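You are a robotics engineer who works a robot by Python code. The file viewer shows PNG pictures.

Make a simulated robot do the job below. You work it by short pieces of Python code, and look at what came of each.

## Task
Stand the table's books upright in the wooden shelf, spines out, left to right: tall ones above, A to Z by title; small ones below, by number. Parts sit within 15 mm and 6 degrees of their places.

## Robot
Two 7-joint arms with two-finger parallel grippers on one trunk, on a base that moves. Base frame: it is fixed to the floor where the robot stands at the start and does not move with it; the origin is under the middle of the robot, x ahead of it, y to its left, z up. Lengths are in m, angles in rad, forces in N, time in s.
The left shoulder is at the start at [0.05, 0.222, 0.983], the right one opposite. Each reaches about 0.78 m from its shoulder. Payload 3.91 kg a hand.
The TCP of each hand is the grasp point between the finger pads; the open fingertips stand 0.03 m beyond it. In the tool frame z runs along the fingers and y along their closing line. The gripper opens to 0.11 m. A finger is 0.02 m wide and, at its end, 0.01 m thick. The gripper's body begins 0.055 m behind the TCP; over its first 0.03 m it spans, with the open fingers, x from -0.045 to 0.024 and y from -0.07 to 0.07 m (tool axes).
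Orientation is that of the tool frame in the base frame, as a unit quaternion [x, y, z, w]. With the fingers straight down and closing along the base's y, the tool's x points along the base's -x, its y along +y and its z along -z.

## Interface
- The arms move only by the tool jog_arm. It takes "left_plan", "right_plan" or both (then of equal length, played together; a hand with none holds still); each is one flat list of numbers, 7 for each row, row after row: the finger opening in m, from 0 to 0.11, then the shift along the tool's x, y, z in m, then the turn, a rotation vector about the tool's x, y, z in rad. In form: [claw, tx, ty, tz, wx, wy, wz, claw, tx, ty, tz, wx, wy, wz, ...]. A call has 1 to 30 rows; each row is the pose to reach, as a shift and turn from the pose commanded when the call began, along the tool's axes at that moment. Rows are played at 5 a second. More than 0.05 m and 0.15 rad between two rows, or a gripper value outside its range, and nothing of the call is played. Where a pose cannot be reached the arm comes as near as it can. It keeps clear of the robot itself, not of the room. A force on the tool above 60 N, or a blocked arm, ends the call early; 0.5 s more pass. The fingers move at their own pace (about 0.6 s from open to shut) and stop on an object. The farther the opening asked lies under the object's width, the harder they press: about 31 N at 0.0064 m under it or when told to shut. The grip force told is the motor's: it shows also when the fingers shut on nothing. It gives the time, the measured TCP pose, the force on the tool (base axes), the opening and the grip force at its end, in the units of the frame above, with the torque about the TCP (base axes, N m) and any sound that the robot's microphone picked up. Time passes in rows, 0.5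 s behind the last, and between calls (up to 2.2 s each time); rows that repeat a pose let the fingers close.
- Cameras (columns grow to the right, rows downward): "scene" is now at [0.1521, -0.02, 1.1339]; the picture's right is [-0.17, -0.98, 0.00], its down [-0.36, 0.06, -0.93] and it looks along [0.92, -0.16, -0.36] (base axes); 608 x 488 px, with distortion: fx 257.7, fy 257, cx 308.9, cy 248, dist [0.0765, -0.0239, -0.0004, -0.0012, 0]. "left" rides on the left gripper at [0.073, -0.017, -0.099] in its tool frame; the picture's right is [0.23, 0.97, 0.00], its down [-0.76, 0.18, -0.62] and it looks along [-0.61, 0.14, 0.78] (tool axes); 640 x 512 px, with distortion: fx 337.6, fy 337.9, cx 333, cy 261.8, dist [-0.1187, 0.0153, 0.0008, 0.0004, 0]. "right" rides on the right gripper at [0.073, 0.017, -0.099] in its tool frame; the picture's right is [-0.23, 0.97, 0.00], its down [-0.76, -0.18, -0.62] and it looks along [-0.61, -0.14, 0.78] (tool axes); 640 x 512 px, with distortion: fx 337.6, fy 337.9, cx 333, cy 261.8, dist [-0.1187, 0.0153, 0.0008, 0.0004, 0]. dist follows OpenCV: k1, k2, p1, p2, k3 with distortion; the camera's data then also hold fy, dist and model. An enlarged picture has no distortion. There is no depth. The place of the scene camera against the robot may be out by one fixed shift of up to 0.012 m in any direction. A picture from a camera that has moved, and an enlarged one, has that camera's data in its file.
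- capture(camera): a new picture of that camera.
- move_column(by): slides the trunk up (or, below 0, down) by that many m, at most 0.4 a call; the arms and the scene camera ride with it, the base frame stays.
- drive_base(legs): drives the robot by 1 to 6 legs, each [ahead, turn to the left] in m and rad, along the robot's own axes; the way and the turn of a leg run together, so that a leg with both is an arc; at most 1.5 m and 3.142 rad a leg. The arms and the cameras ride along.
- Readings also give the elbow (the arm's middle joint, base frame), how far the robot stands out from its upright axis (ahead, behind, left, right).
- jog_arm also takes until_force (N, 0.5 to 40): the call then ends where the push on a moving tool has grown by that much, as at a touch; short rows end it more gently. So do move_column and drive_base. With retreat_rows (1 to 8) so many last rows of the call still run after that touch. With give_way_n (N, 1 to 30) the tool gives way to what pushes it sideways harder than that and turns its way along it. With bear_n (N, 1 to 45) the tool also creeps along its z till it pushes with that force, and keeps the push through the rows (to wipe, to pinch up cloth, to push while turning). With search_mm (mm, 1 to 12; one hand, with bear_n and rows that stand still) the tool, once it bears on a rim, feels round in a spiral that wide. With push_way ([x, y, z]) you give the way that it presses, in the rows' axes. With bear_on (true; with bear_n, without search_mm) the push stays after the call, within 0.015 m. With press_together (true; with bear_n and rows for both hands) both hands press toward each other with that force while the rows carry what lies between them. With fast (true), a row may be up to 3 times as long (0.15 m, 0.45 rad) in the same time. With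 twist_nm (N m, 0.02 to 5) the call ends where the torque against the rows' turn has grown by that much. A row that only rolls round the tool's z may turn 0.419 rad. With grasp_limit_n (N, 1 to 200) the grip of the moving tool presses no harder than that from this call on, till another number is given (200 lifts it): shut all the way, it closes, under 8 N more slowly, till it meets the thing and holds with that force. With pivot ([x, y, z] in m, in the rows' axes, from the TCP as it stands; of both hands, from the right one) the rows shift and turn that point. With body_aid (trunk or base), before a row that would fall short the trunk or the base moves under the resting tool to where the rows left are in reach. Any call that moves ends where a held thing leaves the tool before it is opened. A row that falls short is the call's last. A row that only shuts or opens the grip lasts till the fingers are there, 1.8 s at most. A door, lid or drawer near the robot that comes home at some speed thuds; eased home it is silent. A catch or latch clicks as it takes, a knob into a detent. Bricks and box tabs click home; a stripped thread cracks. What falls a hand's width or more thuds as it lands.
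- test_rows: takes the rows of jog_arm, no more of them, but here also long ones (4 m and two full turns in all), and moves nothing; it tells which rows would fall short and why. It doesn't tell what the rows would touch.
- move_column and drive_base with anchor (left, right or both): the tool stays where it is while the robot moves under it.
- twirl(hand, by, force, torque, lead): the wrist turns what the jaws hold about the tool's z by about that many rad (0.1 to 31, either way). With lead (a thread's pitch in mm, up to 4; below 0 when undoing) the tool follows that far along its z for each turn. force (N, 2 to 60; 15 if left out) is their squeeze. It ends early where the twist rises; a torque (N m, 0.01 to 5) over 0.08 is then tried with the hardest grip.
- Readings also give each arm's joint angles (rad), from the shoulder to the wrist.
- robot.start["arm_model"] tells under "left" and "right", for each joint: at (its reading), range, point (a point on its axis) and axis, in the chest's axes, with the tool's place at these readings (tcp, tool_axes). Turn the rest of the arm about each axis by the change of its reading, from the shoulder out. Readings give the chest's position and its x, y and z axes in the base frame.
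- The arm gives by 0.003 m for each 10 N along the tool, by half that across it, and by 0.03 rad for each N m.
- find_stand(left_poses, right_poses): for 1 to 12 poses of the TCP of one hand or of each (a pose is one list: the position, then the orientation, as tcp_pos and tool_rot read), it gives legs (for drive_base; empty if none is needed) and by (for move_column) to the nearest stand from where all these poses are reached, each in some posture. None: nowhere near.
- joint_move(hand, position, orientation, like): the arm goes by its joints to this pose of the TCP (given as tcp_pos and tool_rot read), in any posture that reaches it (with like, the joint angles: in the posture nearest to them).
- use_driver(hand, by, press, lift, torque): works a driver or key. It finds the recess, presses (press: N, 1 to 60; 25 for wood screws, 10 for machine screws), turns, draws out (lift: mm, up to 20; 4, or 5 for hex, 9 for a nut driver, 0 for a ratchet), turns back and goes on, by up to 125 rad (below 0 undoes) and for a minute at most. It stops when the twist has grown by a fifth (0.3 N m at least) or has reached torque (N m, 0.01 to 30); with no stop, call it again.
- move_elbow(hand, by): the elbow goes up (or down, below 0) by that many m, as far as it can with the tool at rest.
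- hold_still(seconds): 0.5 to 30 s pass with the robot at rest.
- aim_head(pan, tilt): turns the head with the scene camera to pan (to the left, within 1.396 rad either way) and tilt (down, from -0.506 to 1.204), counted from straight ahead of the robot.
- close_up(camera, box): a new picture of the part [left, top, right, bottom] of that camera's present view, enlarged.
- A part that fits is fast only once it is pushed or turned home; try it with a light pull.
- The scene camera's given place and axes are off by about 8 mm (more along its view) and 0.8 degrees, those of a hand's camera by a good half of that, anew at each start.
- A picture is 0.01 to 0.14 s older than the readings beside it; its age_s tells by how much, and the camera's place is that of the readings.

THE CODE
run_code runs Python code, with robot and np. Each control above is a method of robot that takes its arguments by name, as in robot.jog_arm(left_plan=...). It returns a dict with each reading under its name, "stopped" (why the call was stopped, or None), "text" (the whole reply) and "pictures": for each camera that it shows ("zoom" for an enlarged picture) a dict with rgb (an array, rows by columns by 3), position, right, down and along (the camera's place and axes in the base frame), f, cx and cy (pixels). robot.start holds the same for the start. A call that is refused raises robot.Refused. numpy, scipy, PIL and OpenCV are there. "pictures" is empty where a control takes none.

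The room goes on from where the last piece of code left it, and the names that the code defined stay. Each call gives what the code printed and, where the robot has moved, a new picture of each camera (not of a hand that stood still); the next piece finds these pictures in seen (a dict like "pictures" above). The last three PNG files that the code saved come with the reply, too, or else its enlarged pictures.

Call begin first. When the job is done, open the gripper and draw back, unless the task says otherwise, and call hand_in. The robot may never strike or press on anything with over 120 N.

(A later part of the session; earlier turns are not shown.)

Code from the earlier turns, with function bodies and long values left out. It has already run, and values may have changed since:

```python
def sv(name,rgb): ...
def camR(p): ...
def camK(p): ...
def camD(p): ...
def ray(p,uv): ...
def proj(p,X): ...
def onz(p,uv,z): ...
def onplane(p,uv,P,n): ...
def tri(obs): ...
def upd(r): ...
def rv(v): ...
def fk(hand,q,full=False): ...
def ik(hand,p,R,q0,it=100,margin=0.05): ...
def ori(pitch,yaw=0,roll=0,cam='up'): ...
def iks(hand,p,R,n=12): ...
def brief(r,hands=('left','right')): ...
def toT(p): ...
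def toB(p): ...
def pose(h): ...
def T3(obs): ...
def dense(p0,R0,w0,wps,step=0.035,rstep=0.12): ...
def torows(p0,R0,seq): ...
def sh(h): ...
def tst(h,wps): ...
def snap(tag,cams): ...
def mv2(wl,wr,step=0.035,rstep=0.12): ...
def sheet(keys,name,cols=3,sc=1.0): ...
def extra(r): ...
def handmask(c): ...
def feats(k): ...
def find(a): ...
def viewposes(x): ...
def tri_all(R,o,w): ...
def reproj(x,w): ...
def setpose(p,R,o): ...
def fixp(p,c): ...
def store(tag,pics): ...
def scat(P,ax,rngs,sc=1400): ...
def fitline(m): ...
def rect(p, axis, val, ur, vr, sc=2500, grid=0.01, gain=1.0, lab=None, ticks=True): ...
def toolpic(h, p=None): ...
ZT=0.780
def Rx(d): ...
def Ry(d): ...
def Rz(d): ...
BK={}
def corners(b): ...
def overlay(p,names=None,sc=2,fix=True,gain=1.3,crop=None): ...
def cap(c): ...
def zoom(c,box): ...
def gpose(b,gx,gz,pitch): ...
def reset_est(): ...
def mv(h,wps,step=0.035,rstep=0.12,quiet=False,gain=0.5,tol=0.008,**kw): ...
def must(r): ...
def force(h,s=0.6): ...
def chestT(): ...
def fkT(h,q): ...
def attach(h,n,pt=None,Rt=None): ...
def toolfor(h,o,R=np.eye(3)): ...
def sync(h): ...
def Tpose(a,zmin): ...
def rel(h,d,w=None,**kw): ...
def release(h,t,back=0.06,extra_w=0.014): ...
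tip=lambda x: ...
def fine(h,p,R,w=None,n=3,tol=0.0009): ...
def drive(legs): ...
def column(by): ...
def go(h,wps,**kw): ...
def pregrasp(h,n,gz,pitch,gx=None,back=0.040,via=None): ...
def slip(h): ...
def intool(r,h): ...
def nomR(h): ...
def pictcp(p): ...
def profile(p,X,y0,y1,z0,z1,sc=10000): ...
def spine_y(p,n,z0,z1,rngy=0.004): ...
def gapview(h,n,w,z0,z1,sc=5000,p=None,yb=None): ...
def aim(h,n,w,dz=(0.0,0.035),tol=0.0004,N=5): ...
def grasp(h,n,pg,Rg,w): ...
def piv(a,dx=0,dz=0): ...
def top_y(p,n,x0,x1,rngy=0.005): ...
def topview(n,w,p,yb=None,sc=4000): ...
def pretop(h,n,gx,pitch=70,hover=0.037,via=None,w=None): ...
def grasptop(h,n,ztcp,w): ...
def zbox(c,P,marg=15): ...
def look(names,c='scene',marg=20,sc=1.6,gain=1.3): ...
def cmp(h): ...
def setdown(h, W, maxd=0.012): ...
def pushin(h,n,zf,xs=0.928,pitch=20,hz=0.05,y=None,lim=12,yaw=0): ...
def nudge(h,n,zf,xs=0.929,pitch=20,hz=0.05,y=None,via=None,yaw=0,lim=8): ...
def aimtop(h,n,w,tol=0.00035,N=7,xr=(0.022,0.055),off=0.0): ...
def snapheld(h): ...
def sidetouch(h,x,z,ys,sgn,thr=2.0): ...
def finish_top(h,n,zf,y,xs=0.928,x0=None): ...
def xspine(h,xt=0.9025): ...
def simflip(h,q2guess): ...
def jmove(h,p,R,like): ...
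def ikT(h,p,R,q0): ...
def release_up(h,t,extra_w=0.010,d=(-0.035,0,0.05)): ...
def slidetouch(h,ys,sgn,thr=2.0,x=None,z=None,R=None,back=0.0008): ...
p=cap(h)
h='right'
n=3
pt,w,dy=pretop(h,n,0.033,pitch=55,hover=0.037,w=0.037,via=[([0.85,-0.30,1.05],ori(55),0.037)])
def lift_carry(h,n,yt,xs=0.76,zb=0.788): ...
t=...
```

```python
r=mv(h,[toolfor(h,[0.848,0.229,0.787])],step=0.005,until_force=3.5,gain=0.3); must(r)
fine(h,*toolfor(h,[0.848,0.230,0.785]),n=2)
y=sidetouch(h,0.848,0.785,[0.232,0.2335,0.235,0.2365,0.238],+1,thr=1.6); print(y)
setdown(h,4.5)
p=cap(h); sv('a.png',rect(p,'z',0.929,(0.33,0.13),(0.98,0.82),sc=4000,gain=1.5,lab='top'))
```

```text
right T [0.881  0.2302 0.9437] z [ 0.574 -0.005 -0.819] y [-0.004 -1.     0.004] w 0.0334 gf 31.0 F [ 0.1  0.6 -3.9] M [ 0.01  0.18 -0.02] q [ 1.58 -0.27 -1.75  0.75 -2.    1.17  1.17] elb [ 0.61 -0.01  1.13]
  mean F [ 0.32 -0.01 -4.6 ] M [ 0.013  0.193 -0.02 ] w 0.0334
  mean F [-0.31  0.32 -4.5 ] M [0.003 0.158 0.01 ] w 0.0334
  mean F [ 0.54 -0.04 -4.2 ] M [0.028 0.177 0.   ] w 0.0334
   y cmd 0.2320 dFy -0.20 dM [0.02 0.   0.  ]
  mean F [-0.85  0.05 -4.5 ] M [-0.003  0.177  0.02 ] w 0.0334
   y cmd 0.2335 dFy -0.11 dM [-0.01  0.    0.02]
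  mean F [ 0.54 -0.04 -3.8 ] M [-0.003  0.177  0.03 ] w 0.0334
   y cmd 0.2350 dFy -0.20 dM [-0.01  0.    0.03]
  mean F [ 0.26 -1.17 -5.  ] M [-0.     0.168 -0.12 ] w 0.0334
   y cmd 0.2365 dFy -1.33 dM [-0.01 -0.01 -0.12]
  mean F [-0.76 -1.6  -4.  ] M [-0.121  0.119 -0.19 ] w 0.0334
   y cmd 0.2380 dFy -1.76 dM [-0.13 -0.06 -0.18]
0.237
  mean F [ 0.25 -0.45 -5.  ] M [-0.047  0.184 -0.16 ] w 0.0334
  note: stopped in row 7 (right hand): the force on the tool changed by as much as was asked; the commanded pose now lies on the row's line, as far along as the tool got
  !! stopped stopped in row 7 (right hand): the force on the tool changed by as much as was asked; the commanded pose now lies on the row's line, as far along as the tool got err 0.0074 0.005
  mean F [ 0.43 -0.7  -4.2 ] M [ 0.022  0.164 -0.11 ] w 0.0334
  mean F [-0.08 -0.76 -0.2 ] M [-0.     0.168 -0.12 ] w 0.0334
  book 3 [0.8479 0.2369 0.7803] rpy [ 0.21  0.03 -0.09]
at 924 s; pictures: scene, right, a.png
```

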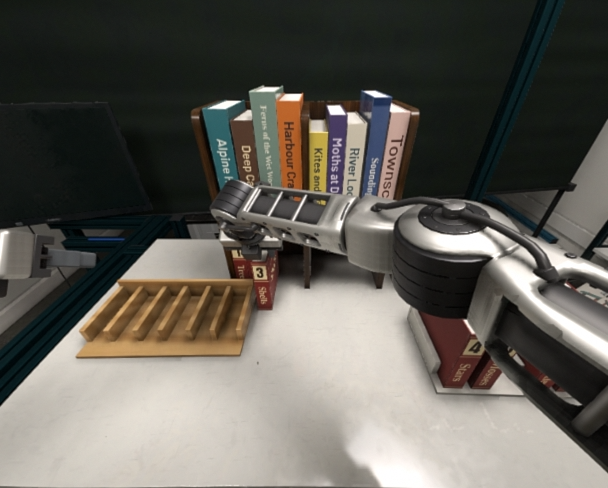

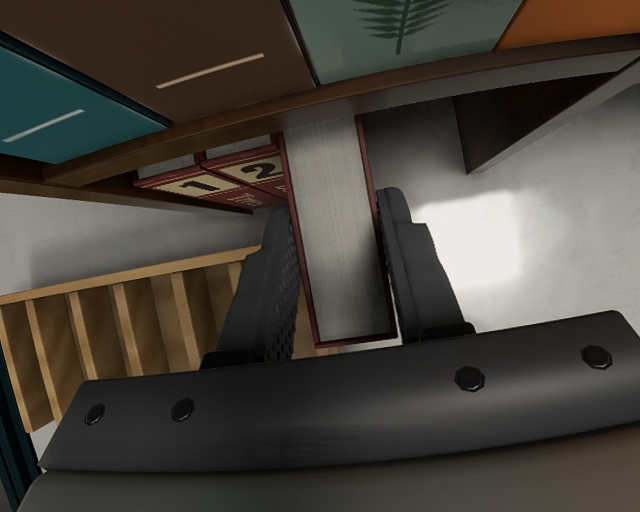

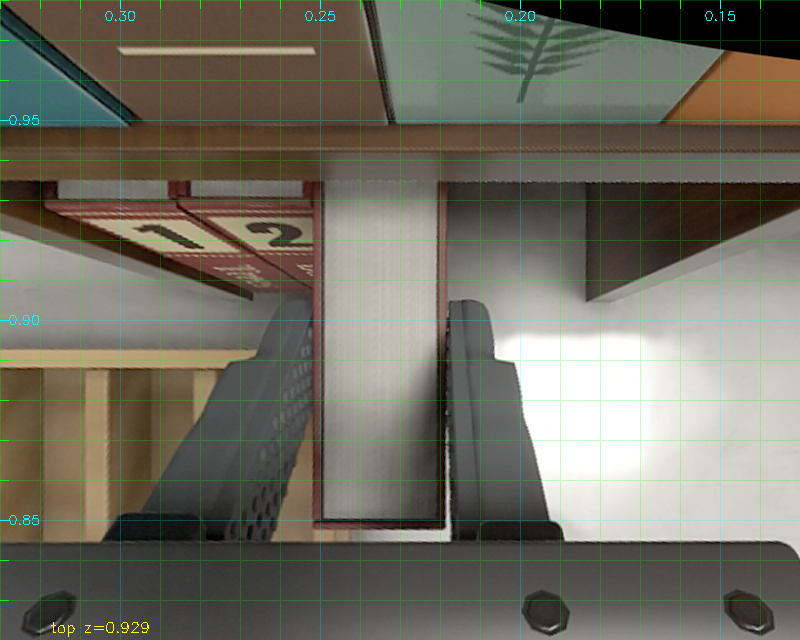

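```python
def finish_low(h,n,y,x0,xs=0.9285,hz=0.065,pitch=45):
    release_up(h,0.033)
    BK[n].update(o=np.array([x0,y,ZT]),R=np.eye(3))
    go(h,[([x0-0.08,y,0.965],ori(pitch),0.004)],quiet=True)
    ok=pushin(h,n,ZT,xs=xs,pitch=pitch,hz=hz,y=y,lim=7)
    go(h,[([0.84,y,0.93],ori(pitch),0.037)],quiet=True)
    p=cap(h); sv('a.png',overlay(p,[n],sc=1.5,gain=1.5)); sv('b.png',rect(p,'X',0.928,(y+0.12,y-0.12),(0.97,0.77),sc=3500,gain=1.5,lab='front'))
    return ok
finish_low(h,n,0.2355,0.848)
```

```text
book 3 [0.8479 0.2369 0.7803] rpy [ 0.21  0.03 -0.09]
  note: stopped in row 14 (right hand): the force on the tool changed by as much as was asked; the commanded pose now lies on the row's line, as far along as the tool got
  !! stopped stopped in row 14 (right hand): the force on the tool changed by as much as was asked; the commanded pose now lies on the row's line, as far along as the tool got err 0.0411 0.009
  right T [0.8602 0.2356 0.8599] z [ 0.712 -0.001 -0.702] y [ 0.004 -1.     0.005] w 0.0043 gf 0.0 F [ 0.5 -0.4  0.2] M [ 0.02 -0.    0.01] q [ 1.44 -0.26 -1.94  0.9  -2.32  1.06  1.55] elb [ 0.6  -0.01  1.09]
  spine now [0.8874 0.2355 0.78  ]
at 935 s; pictures: scene, right, a.png, b.png
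```

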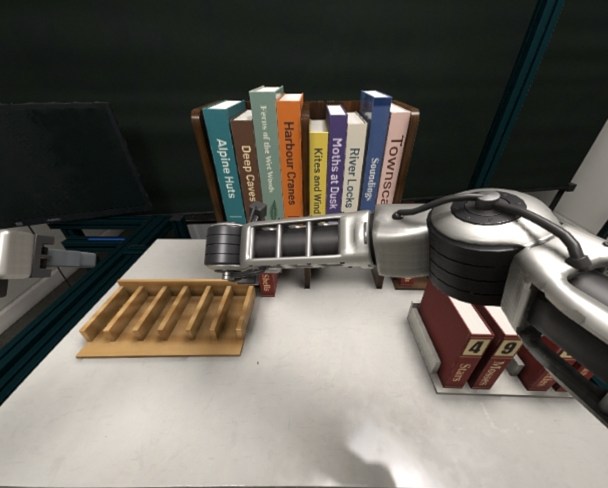

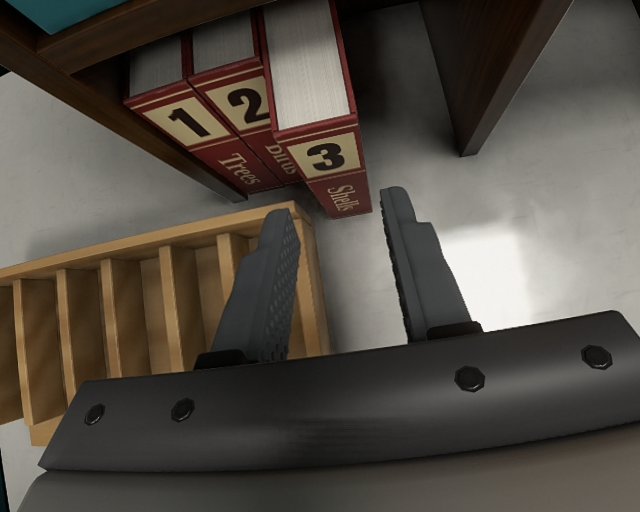

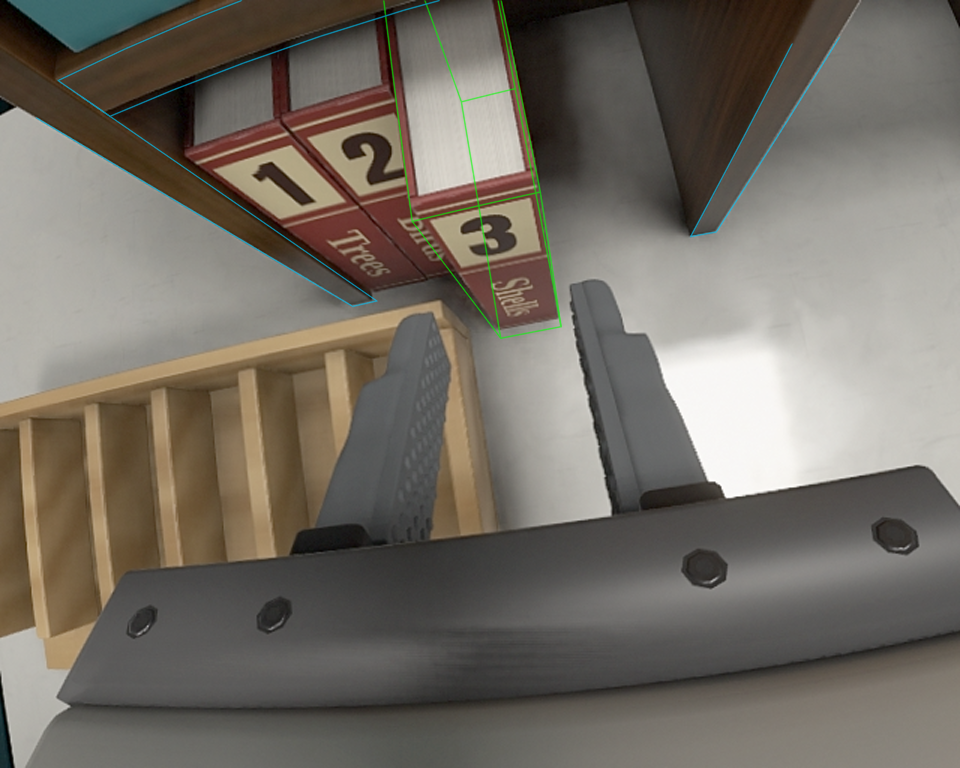

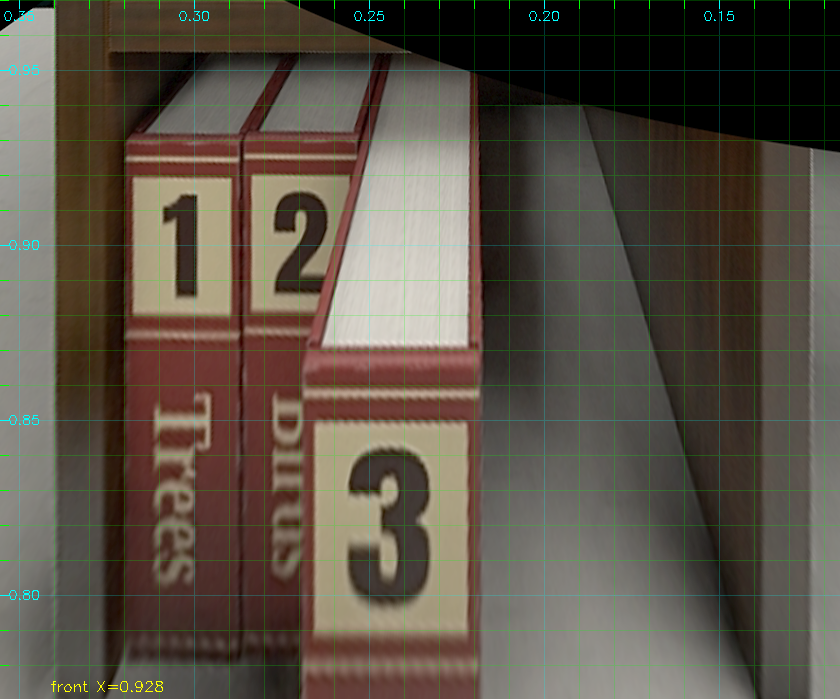

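```python
def push2(h,n,xs=0.9285,pitch=45,hz=0.065,y=None,lim=7,rise=0.03,step=0.003):
    b=BK[n]; R=ori(pitch); off=0.029*R[:,2]+0.0095*R[:,0]; y=b['o'][1] if y is None else y
    tip=lambda x,dz=0: np.array([x,y,ZT+hz+dz])-off
    x0=b['o'][0]
    go(h,[(tip(x0-0.03,0.02),R,0.004),(tip(x0-0.012),R,0.004)],step=0.025,quiet=True)
    fine(h,tip(x0-0.006),R,0.004,n=2)
    r=mv(h,[(tip(xs,rise*(xs-x0)),R,0.004)],step=step,until_force=lim,gain=0.3)
    b['o']=np.array([pose(h)[0][0]+off[0],y,ZT]); b['R']=np.eye(3); print('  spine now',b['o'].round(4))
    ok=r['ok']; must(rel(h,[-0.045,0,0.015],step=0.02,quiet=True)); return ok
def frontview(h,n,y):
    go(h,[([0.845,y,0.92],ori(45),0.037)],quiet=True)
    p=cap(h); sv('a.png',overlay(p,[n],sc=1.5,gain=1.5)); sv('b.png',rect(p,'z',0.929,(y+0.11,y-0.11),(0.99,0.88),sc=4000,gain=1.5,lab='top'))
BK[n]['o'][0]=0.890
print(push2(h,n,y=0.2355)); frontview(h,n,0.22)
```

```text
right T [0.899  0.2351 0.8603] z [ 0.705  0.002 -0.709] y [ 0.003 -1.    -0.001] w 0.0028 gf 0.1 F [-0.3  0.1 -0.3] M [ 0.01 -0.02 -0.01] q [ 1.38 -0.36 -1.88  0.58 -2.26  0.94  1.33] elb [0.59 0.02 1.07]
  spine now [0.9262 0.2355 0.78  ]
True
at 942 s; pictures: scene, right, a.png, b.png
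```

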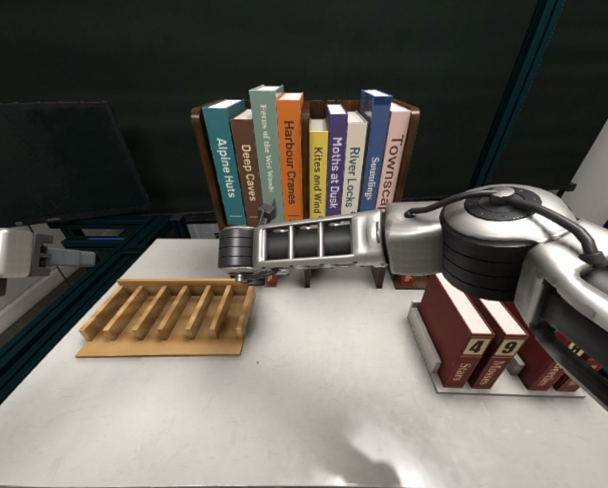

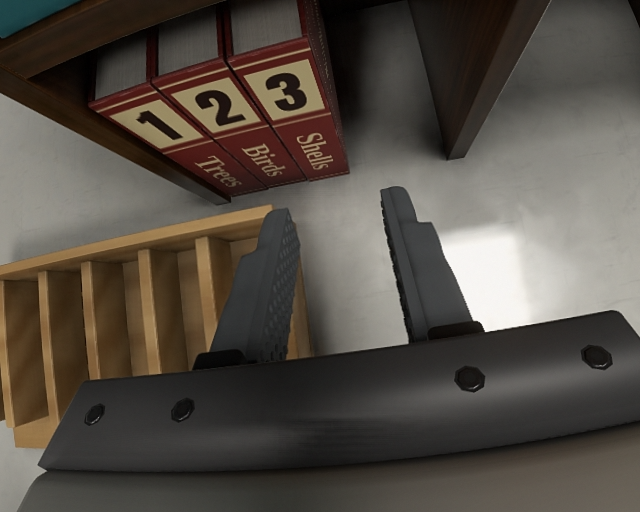

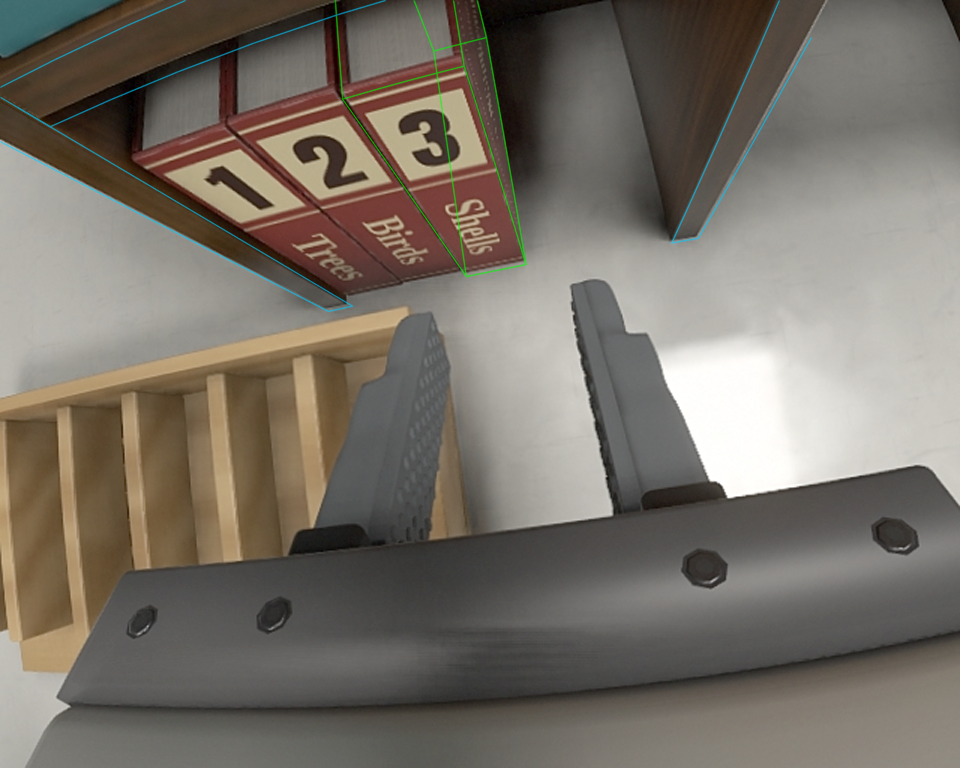

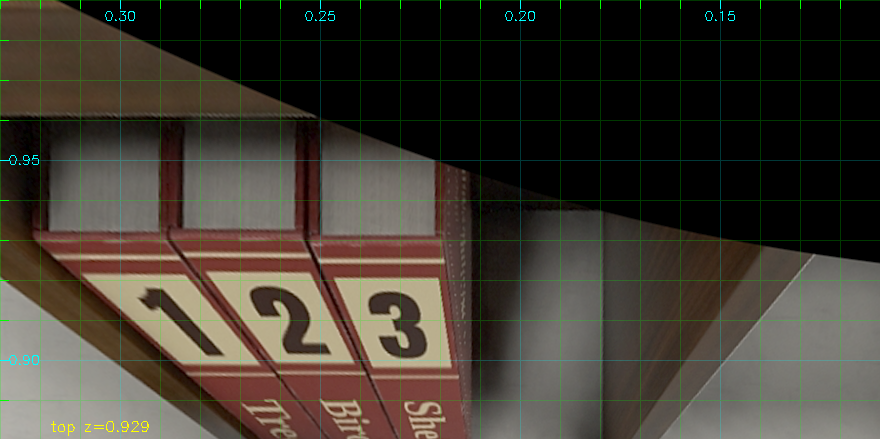

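```python
n=4
pt,w,dy=pretop(h,n,0.033,pitch=55,hover=0.037,w=0.037,via=[([0.78,0.18,1.0],ori(50),0.037),([0.72,-0.03,1.03],ori(55),0.037)]); sh(h)
```

```text
aim 4 dy -0.0019 pages 0.0282 y -0.1289
  aim 4 dy -0.0010 pages 0.0280 y -0.1281
  aim 4 dy -0.0009 pages 0.0282 y -0.1296
  aim 4 dy 0.0001 pages 0.0282 y -0.1291
  right T [ 0.6972 -0.1295  0.9744] z [ 0.574  0.004 -0.819] y [ 0.004 -1.    -0.002] w 0.0368 gf 0.1 F [-0.2  0.  -0.5] M [0.01 0.   0.  ] q [ 1.79  1.23 -1.81  2.35 -2.12  1.24  1.22] elb [ 0.44 -0.38  1.15]
at 948 s; pictures: scene, right, a.png
```

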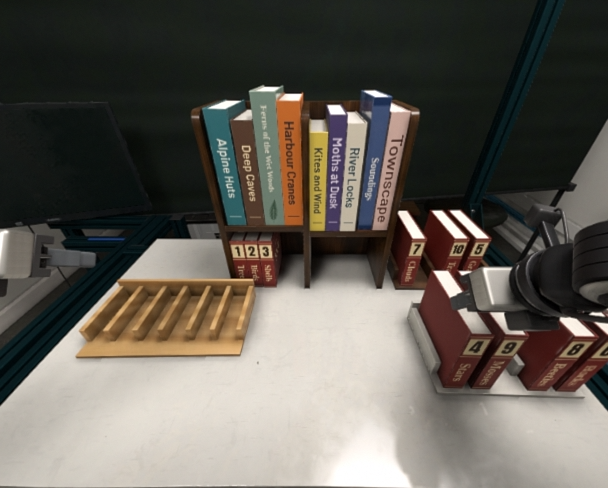

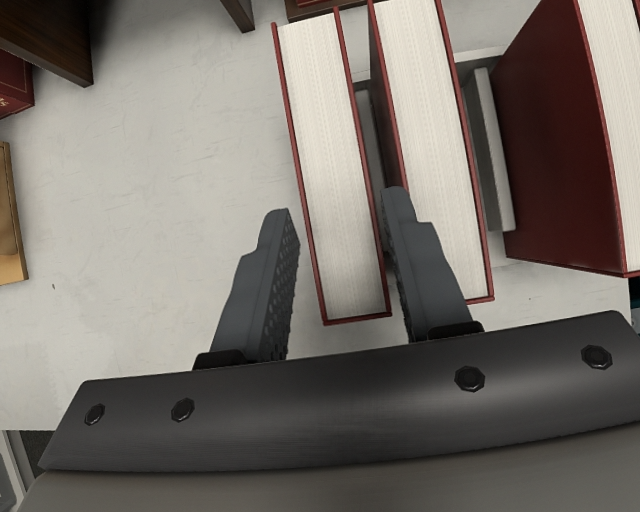

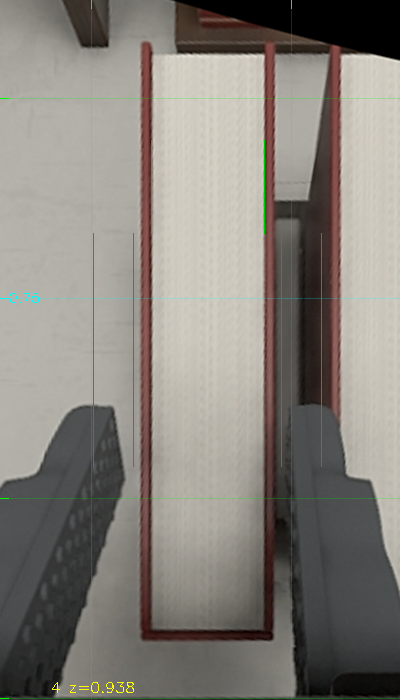

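```python
def insert_touch(h,n,y0,ys,sgn,x=0.848,zb=0.785):
    r=mv(h,[toolfor(h,[x,y0,zb+0.002])],step=0.005,until_force=3.5,gain=0.3); must(r)
    fine(h,*toolfor(h,[x,y0,zb]),n=2)
    Fs=[force(h,1.0) for _ in range(2)]; F0=np.mean([f[0] for f in Fs],0); M0=np.mean([f[1] for f in Fs],0)
    for y in ys:
        must(mv(h,[toolfor(h,[x,y,zb])],quiet=True,gain=0.1)); F,M=force(h,1.0); print('   y cmd %.4f'%y,'dFy %.2f'%(F[1]-F0[1]),'dM',(M-M0).round(2))
        if -sgn*(M[2]-M0[2])>0.085 or -sgn*(F[1]-F0[1])>2 or abs(M[0]-M0[0])>0.12:
            must(rel(h,[0,-sgn*0.0008,0],gain=0,quiet=True)); y-=sgn*0.0008; break
    setdown(h,4.5)
    p=cap(h); sv('a.png',rect(p,'z',0.929,(y+0.1,y-0.1),(0.98,0.82),sc=4000,gain=1.5,lab='top'))
    return y
grasptop(h,n,0.947,w); snapheld(h)
lift_carry(h,n,0.195)
y=insert_touch(h,n,0.195,[0.199,0.2005,0.202,0.2032,0.2044,0.2056],+1); print(y)
```

```text
right T [ 0.6973 -0.1294  0.9459] z [ 0.575  0.002 -0.818] y [ 0.002 -1.    -0.001] w 0.0333 gf 30.8 F [-0.3  0.2  0.2] M [-0.03  0.01  0.02] q [ 1.71  1.22 -1.86  2.33 -2.24  1.19  1.27] elb [ 0.44 -0.38  1.15]
  mean F [ 0.22 -0.04 -4.9 ] M [0.019 0.174 0.05 ] w 0.0333
  right T [0.7922 0.1943 0.9464] z [ 0.576  0.004 -0.817] y [ 0.004 -1.    -0.003] w 0.0333 gf 30.5 F [ 0.7  0.2 -4.4] M [-0.01  0.16  0.01] q [ 1.7  -0.01 -1.82  1.44 -2.03  1.29  1.58] elb [ 0.62 -0.08  1.17]
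  book 4 [0.7597 0.1946 0.7888] rpy [ 0.15 -0.15  0.23]
  right T [0.8817 0.193  0.9457] z [ 0.575  0.001 -0.818] y [-0.    -1.    -0.002] w 0.0333 gf 30.9 F [-0.2  0.3 -4.6] M [0.02 0.24 0.01] q [ 1.63 -0.12 -1.8   0.96 -1.97  1.16  1.24] elb [ 0.62 -0.04  1.14]
  mean F [-1.    0.52 -4.7 ] M [0.038 0.211 0.   ] w 0.0333
  mean F [-0.19 -0.06 -4.2 ] M [-0.006  0.218 -0.04 ] w 0.0333
  mean F [-0.25  0.45 -4.7 ] M [0.    0.199 0.01 ] w 0.0333
   y cmd 0.1990 dFy 0.22 dM [-0.02 -0.02  0.03]
  mean F [ 0.32  0.31 -4.4 ] M [-0.037  0.219  0.03 ] w 0.0333
   y cmd 0.2005 dFy 0.08 dM [-0.05  0.    0.05]
  mean F [ 0.69 -0.52 -3.6 ] M [-0.022  0.203 -0.01 ] w 0.0333
   y cmd 0.2020 dFy -0.75 dM [-0.04 -0.01  0.01]
  mean F [-0.03 -1.9  -4.1 ] M [-0.241  0.134 -0.03 ] w 0.0333
   y cmd 0.2032 dFy -2.13 dM [-0.26 -0.08 -0.01]
  mean F [ 0.18 -0.57 -3.8 ] M [-0.17   0.209 -0.09 ] w 0.0333
  note: stopped in row 7 (right hand): the force on the tool changed by as much as was asked; the commanded pose now lies on the row's line, as far along as the tool got
  !! stopped stopped in row 7 (right hand): the force on the tool changed by as much as was asked; the commanded pose now lies on the row's line, as far along as the tool got err 0.0078 0.003
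  mean F [-0.13  0.07 -2.8 ] M [-0.1    0.084 -0.06 ] w 0.0333
  mean F [-0.86 -0.59 -2.5 ] M [-0.102  0.125 -0.06 ] w 0.0333
  mean F [-0.35 -0.22 -2.  ] M [-0.103  0.261  0.   ] w 0.0333
  mean F [-0.72  0.3   4.4 ] M [-0.188  0.098 -0.02 ] w 0.0333
  book 4 [0.8473 0.2021 0.7805] rpy [-0.09 -0.08 -0.2 ]
0.2024
at 979 s; pictures: scene, right, a.png
```

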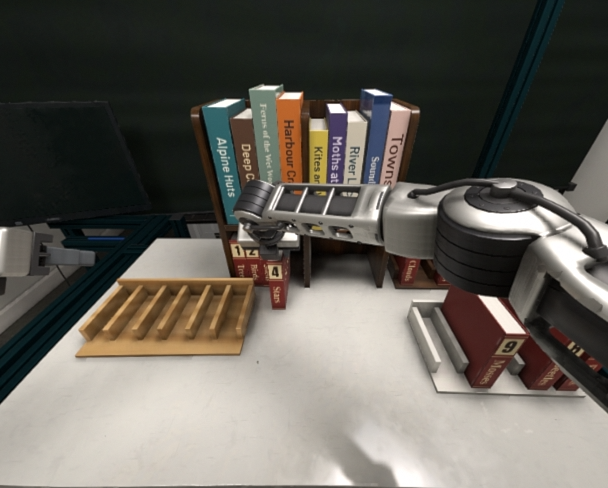

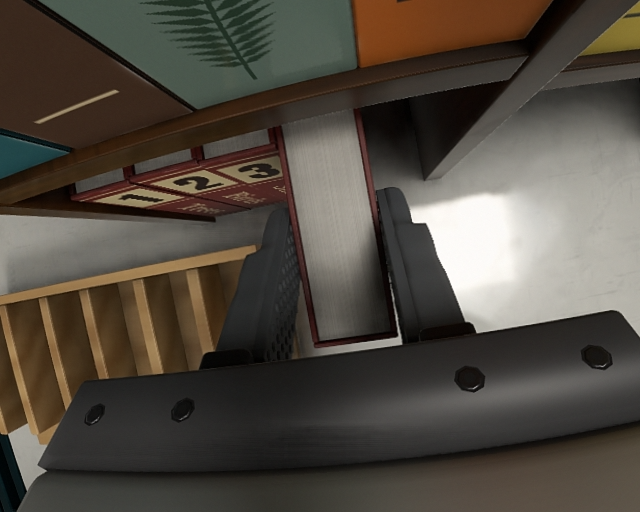

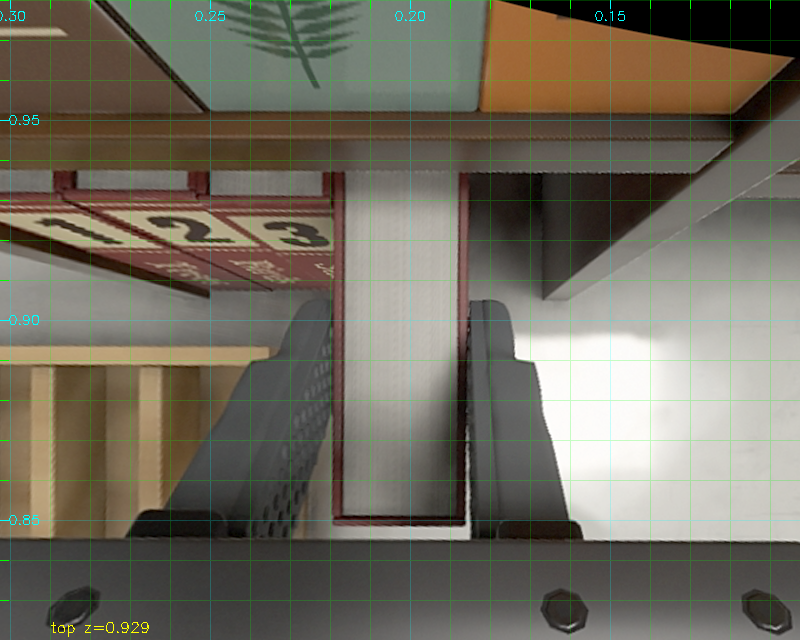

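```python
def finish_low(h,n,y,x0,xs=0.929,hz=0.06,pitch=45,vy=None):
    release_up(h,0.033)
    BK[n].update(o=np.array([x0,y,ZT]),R=np.eye(3))
    go(h,[([x0-0.08,y,0.965],ori(pitch),0.004)],quiet=True)
    ok=push2(h,n,xs=xs,pitch=pitch,hz=hz,y=y)
    frontview(h,n,y if vy is None else vy)
    return ok
ok=finish_low(h,n,0.2022,0.849,vy=0.185); print(ok)
```

```text
book 4 [0.8473 0.2021 0.7805] rpy [-0.09 -0.08 -0.2 ]
  right T [0.9021 0.2019 0.8556] z [ 0.706 -0.001 -0.709] y [-0.002 -1.    -0.   ] w 0.0044 gf 0.0 F [-0.4  0.1 -0.2] M [ 0.   -0.01  0.  ] q [ 1.44 -0.22 -1.96  0.79 -2.23  0.94  1.43] elb [ 0.61 -0.02  1.09]
  spine now [0.9293 0.2022 0.78  ]
True
at 994 s; pictures: scene, right, a.png, b.png
```

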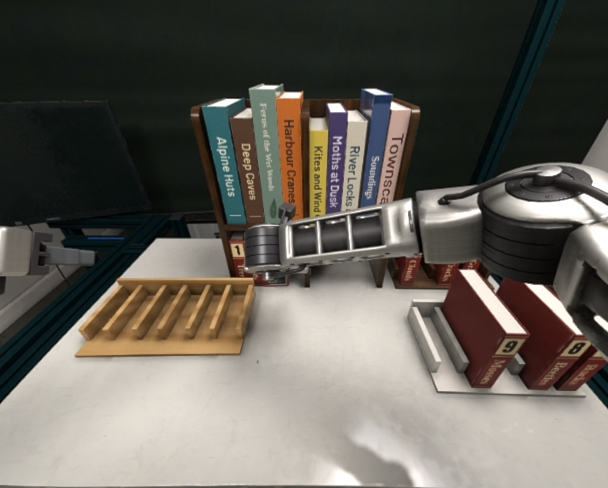

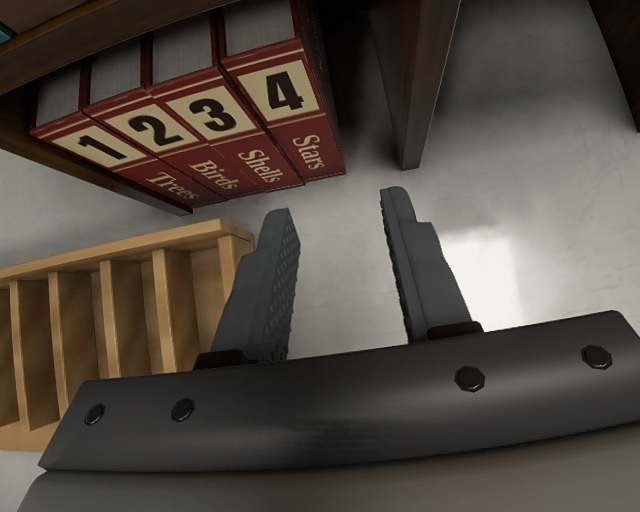

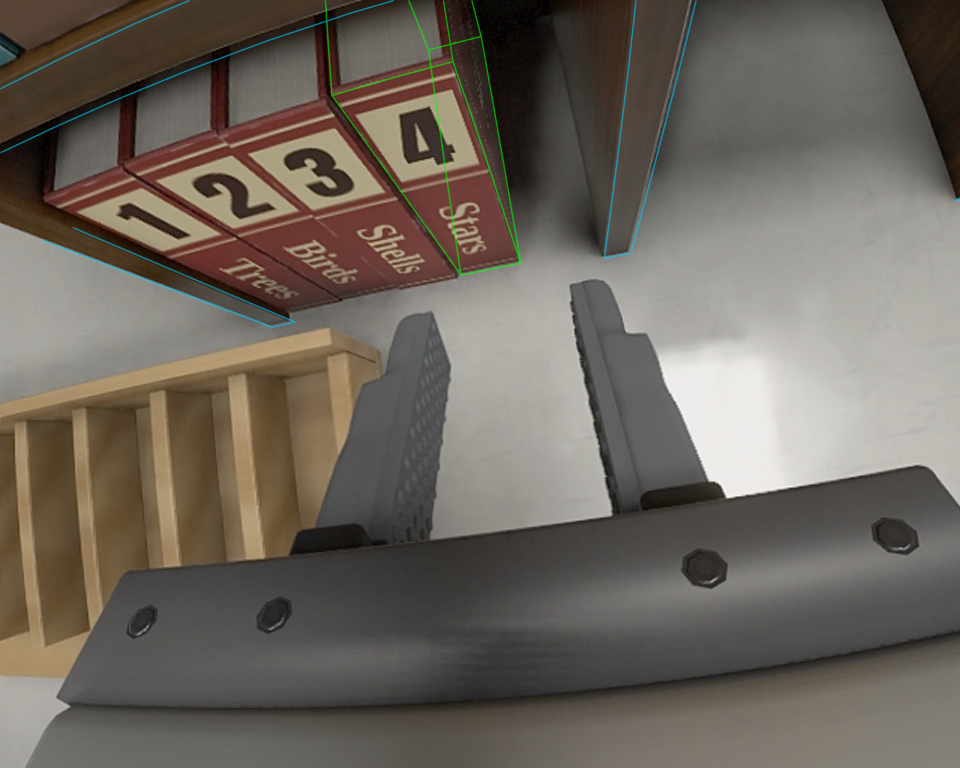

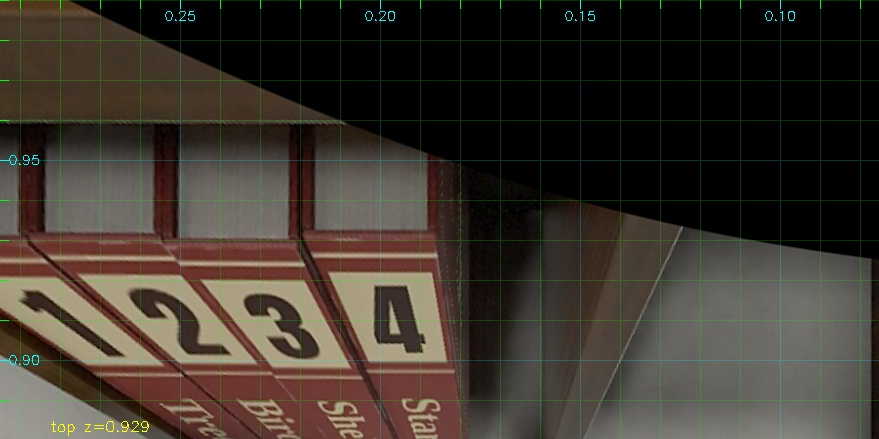

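```python
go(h,[([0.85,0.175,0.90],ori(42),0.06)],quiet=True)
p=cap(h); sv('b.png',rect(p,'z',0.780,(0.24,0.10),(1.09,0.90),sc=4000,gain=2.4,lab='floor'))
n=5
pt,w,dy=pretop(h,n,0.033,pitch=55,hover=0.037,w=0.037,via=[([0.78,0.16,1.0],ori(50),0.037),([0.76,-0.05,1.05],ori(55),0.037),([0.85,-0.26,1.05],ori(55),0.037)]); sh(h)
```

```text
aim 5 dy -0.0020 pages 0.0280 y -0.2696
  aim 5 dy -0.0004 pages 0.0280 y -0.2704
  aim 5 dy -0.0002 pages 0.0282 y -0.2704
  right T [ 0.9592 -0.2704  0.9764] z [ 0.571 -0.002 -0.821] y [-0.005 -1.    -0.   ] w 0.0365 gf 0.0 F [-0.3  0.3  0.1] M [-0.02 -0.04  0.04] q [ 1.65  0.71 -1.75  0.83 -1.52  0.91  0.14] elb [ 0.56 -0.28  1.15]
at 1001 s; pictures: scene, right, b.png, a.png
```

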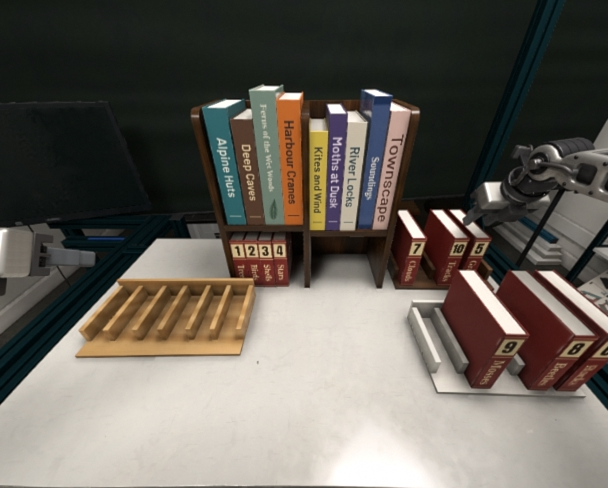

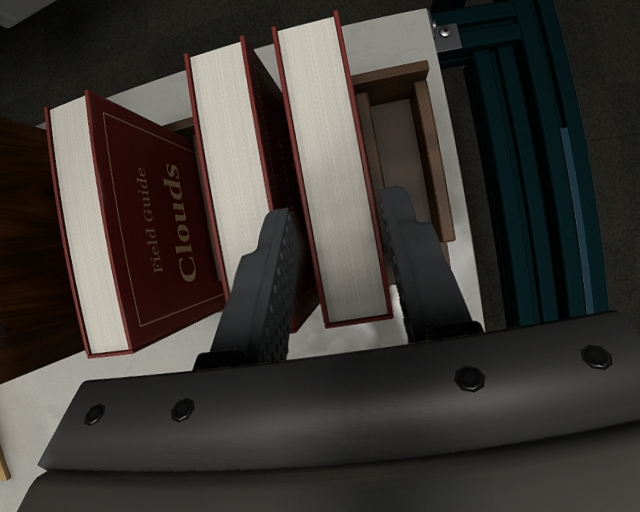

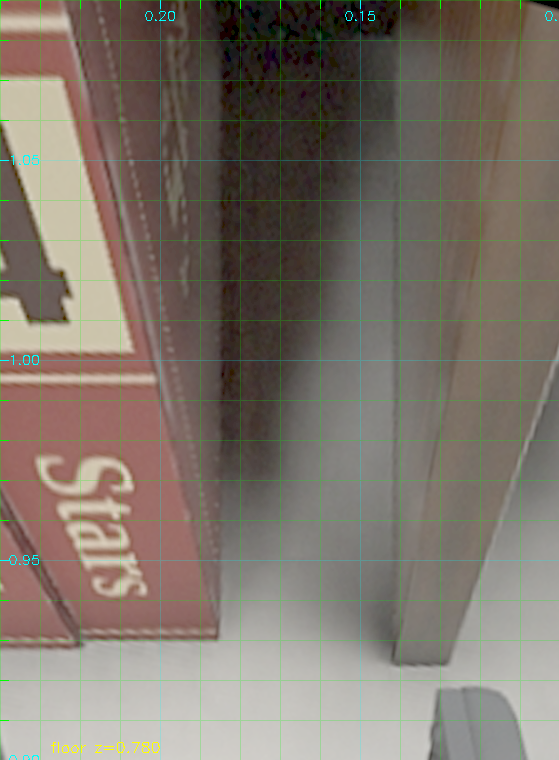

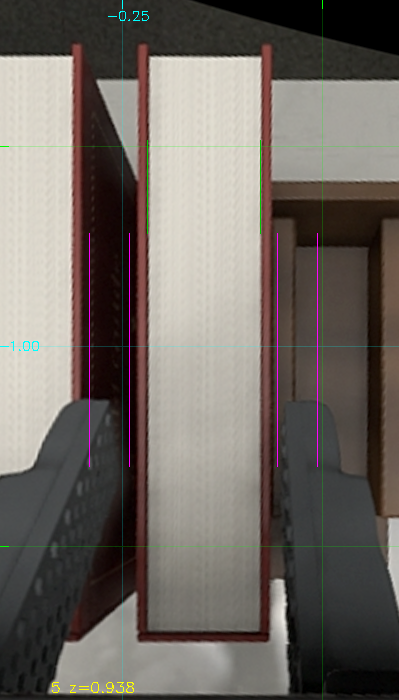

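```python
grasptop(h,n,0.947,w); snapheld(h)
lift_carry(h,n,0.1638,xs=0.765)
p=cap(h); sv('b.png',overlay(p,[n,4],sc=1.5,gain=1.4))
r=mv(h,[toolfor(h,[0.848,0.1638,0.787])],step=0.004,until_force=3.5,gain=0.3); must(r)
fine(h,*toolfor(h,[0.848,0.1665,0.785]),n=2)
setdown(h,4.5)
p=cap(h); sv('a.png',rect(p,'z',0.929,(0.26,0.06),(0.98,0.82),sc=4000,gain=1.5,lab='top'))
```

```text
right T [ 0.9596 -0.2707  0.9471] z [ 0.572 -0.004 -0.82 ] y [-0.003 -1.     0.002] w 0.0333 gf 31.4 F [1.1 0.4 0. ] M [-0.06 -0.01  0.03] q [ 1.59  0.71 -1.75  0.82 -1.53  0.86  0.15] elb [ 0.56 -0.28  1.13]
  mean F [ 0.16  0.16 -4.2 ] M [-0.025  0.212  0.   ] w 0.0333
  right T [0.7972 0.1644 0.9449] z [ 0.572 -0.004 -0.82 ] y [-0.006 -1.     0.002] w 0.0333 gf 31.1 F [-0.4 -0.4 -4.3] M [0.03 0.19 0.01] q [ 1.77  0.07 -1.9   1.52 -1.99  1.23  1.6 ] elb [ 0.62 -0.11  1.18]
  book 5 [0.7641 0.1643 0.7869] rpy [-0.09  0.01 -0.32]
  right T [0.8814 0.1636 0.9438] z [ 0.573  0.002 -0.82 ] y [ 0.004 -1.    -0.   ] w 0.0333 gf 31.8 F [-0.  -0.3 -5.3] M [ 0.    0.19 -0.03] q [ 1.68 -0.02 -1.87  1.09 -1.92  1.11  1.28] elb [ 0.62 -0.08  1.16]
  mean F [ 0.35 -0.1  -4.6 ] M [-0.006  0.218  0.03 ] w 0.0333
  note: stopped in row 9 (right hand): the force on the tool changed by as much as was asked; the commanded pose now lies on the row's line, as far along as the tool got
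  !! stopped stopped in row 9 (right hand): the force on the tool changed by as much as was asked; the commanded pose now lies on the row's line, as far along as the tool got err 0.0068 0.006
  mean F [ 0.23  0.6  -2.2 ] M [ 0.022  0.196 -0.01 ] w 0.0333
  mean F [ 0.7   0.11 -2.9 ] M [-0.001  0.136  0.02 ] w 0.0333
  mean F [0.8  0.78 0.8 ] M [-0.032  0.168  0.02 ] w 0.0333
  book 5 [0.849  0.1669 0.7799] rpy [ 0.04 -0.27  0.21]
at 1027 s; pictures: scene, right, b.png, a.png
```

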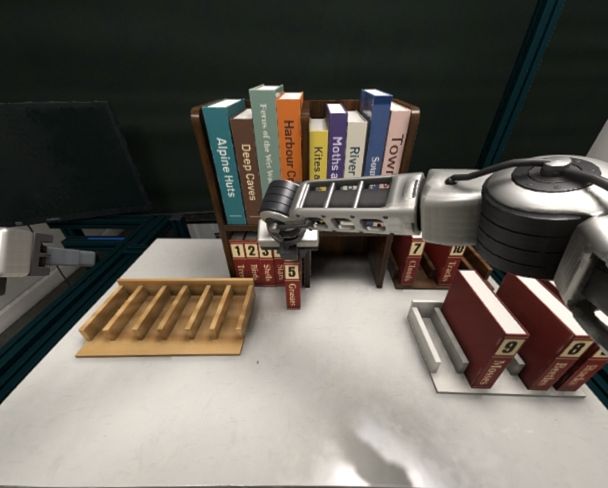

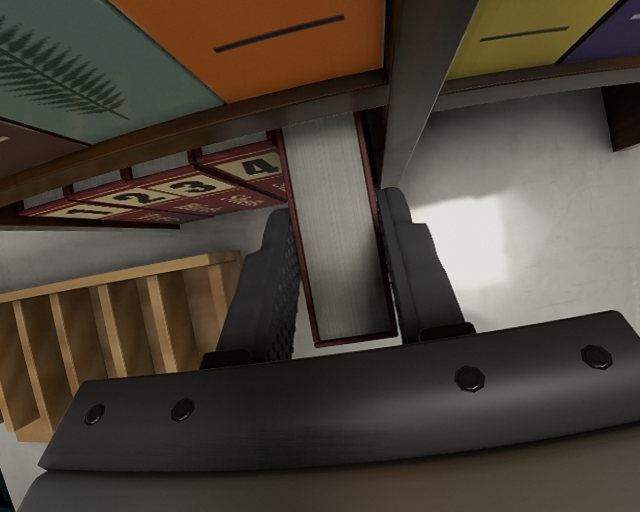

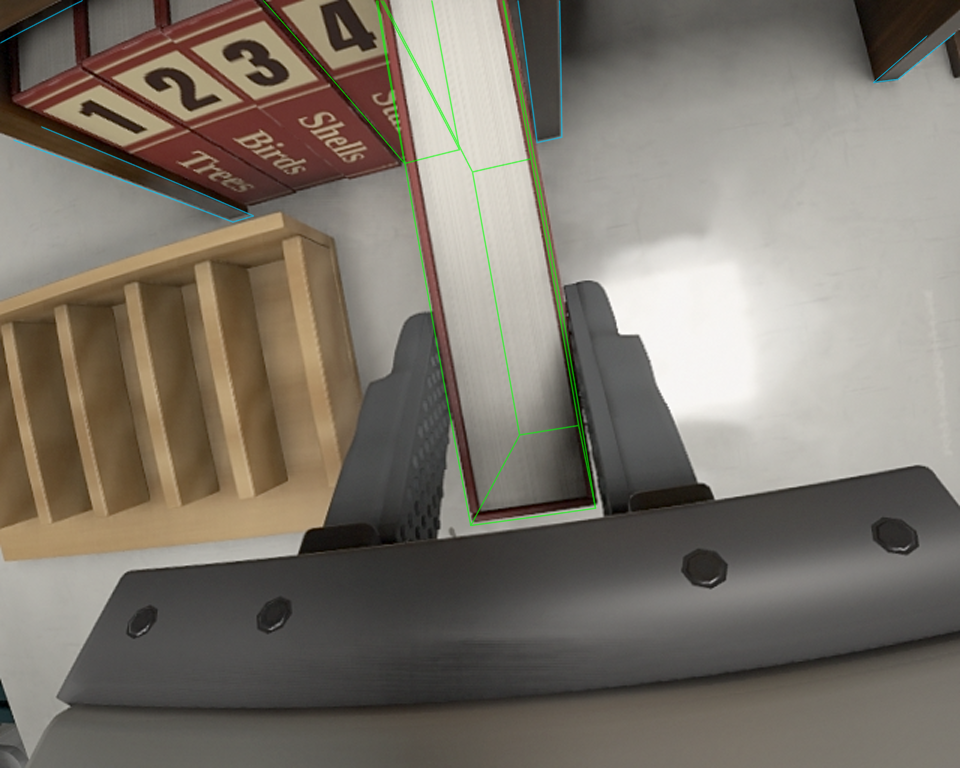

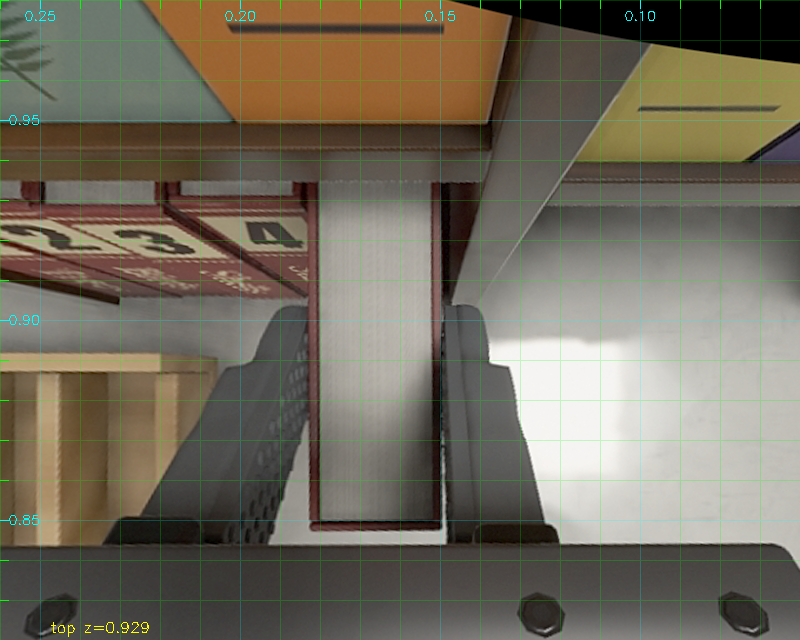

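```python
ok=finish_low(h,n,0.1665,0.848,xs=0.9275,vy=0.17); print(ok)
import shutil; shutil.copy('a.png','c.png')
if ok:
    n=6
    pt,w,dy=pretop(h,n,0.033,pitch=55,hover=0.037,w=0.037,via=[([0.78,0.16,1.0],ori(50),0.037),([0.72,-0.05,1.04],ori(55),0.037),([0.70,-0.28,1.04],ori(55),0.037)]); sh(h)
```

```text
book 5 [0.849  0.1669 0.7799] rpy [ 0.04 -0.27  0.21]
  right T [0.8992 0.1679 0.8566] z [ 0.708  0.002 -0.706] y [ 0.001 -1.    -0.002] w 0.0049 gf 0.0 F [ 0.   0.6 -0.5] M [ 0.01 -0.02  0.01] q [ 1.51 -0.1  -2.04  0.98 -2.24  0.92  1.53] elb [ 0.62 -0.05  1.1 ]
  spine now [0.9264 0.1665 0.78  ]
True
  aim 6 dy -0.0021 pages 0.0280 y -0.3169
  aim 6 dy -0.0007 pages 0.0282 y -0.3183
  aim 6 dy -0.0002 pages 0.0284 y -0.3192
  right T [ 0.6988 -0.3188  0.976 ] z [ 0.575  0.002 -0.818] y [-0.004 -1.    -0.005] w 0.0364 gf 0.1 F [-0.1 -0.3  0. ] M [-0.01  0.02  0.02] q [ 1.95  1.69 -1.9   2.04 -1.83  1.06  0.42] elb [ 0.31 -0.4   1.11]
at 1049 s; pictures: scene, right, b.png, c.png, a.png
```

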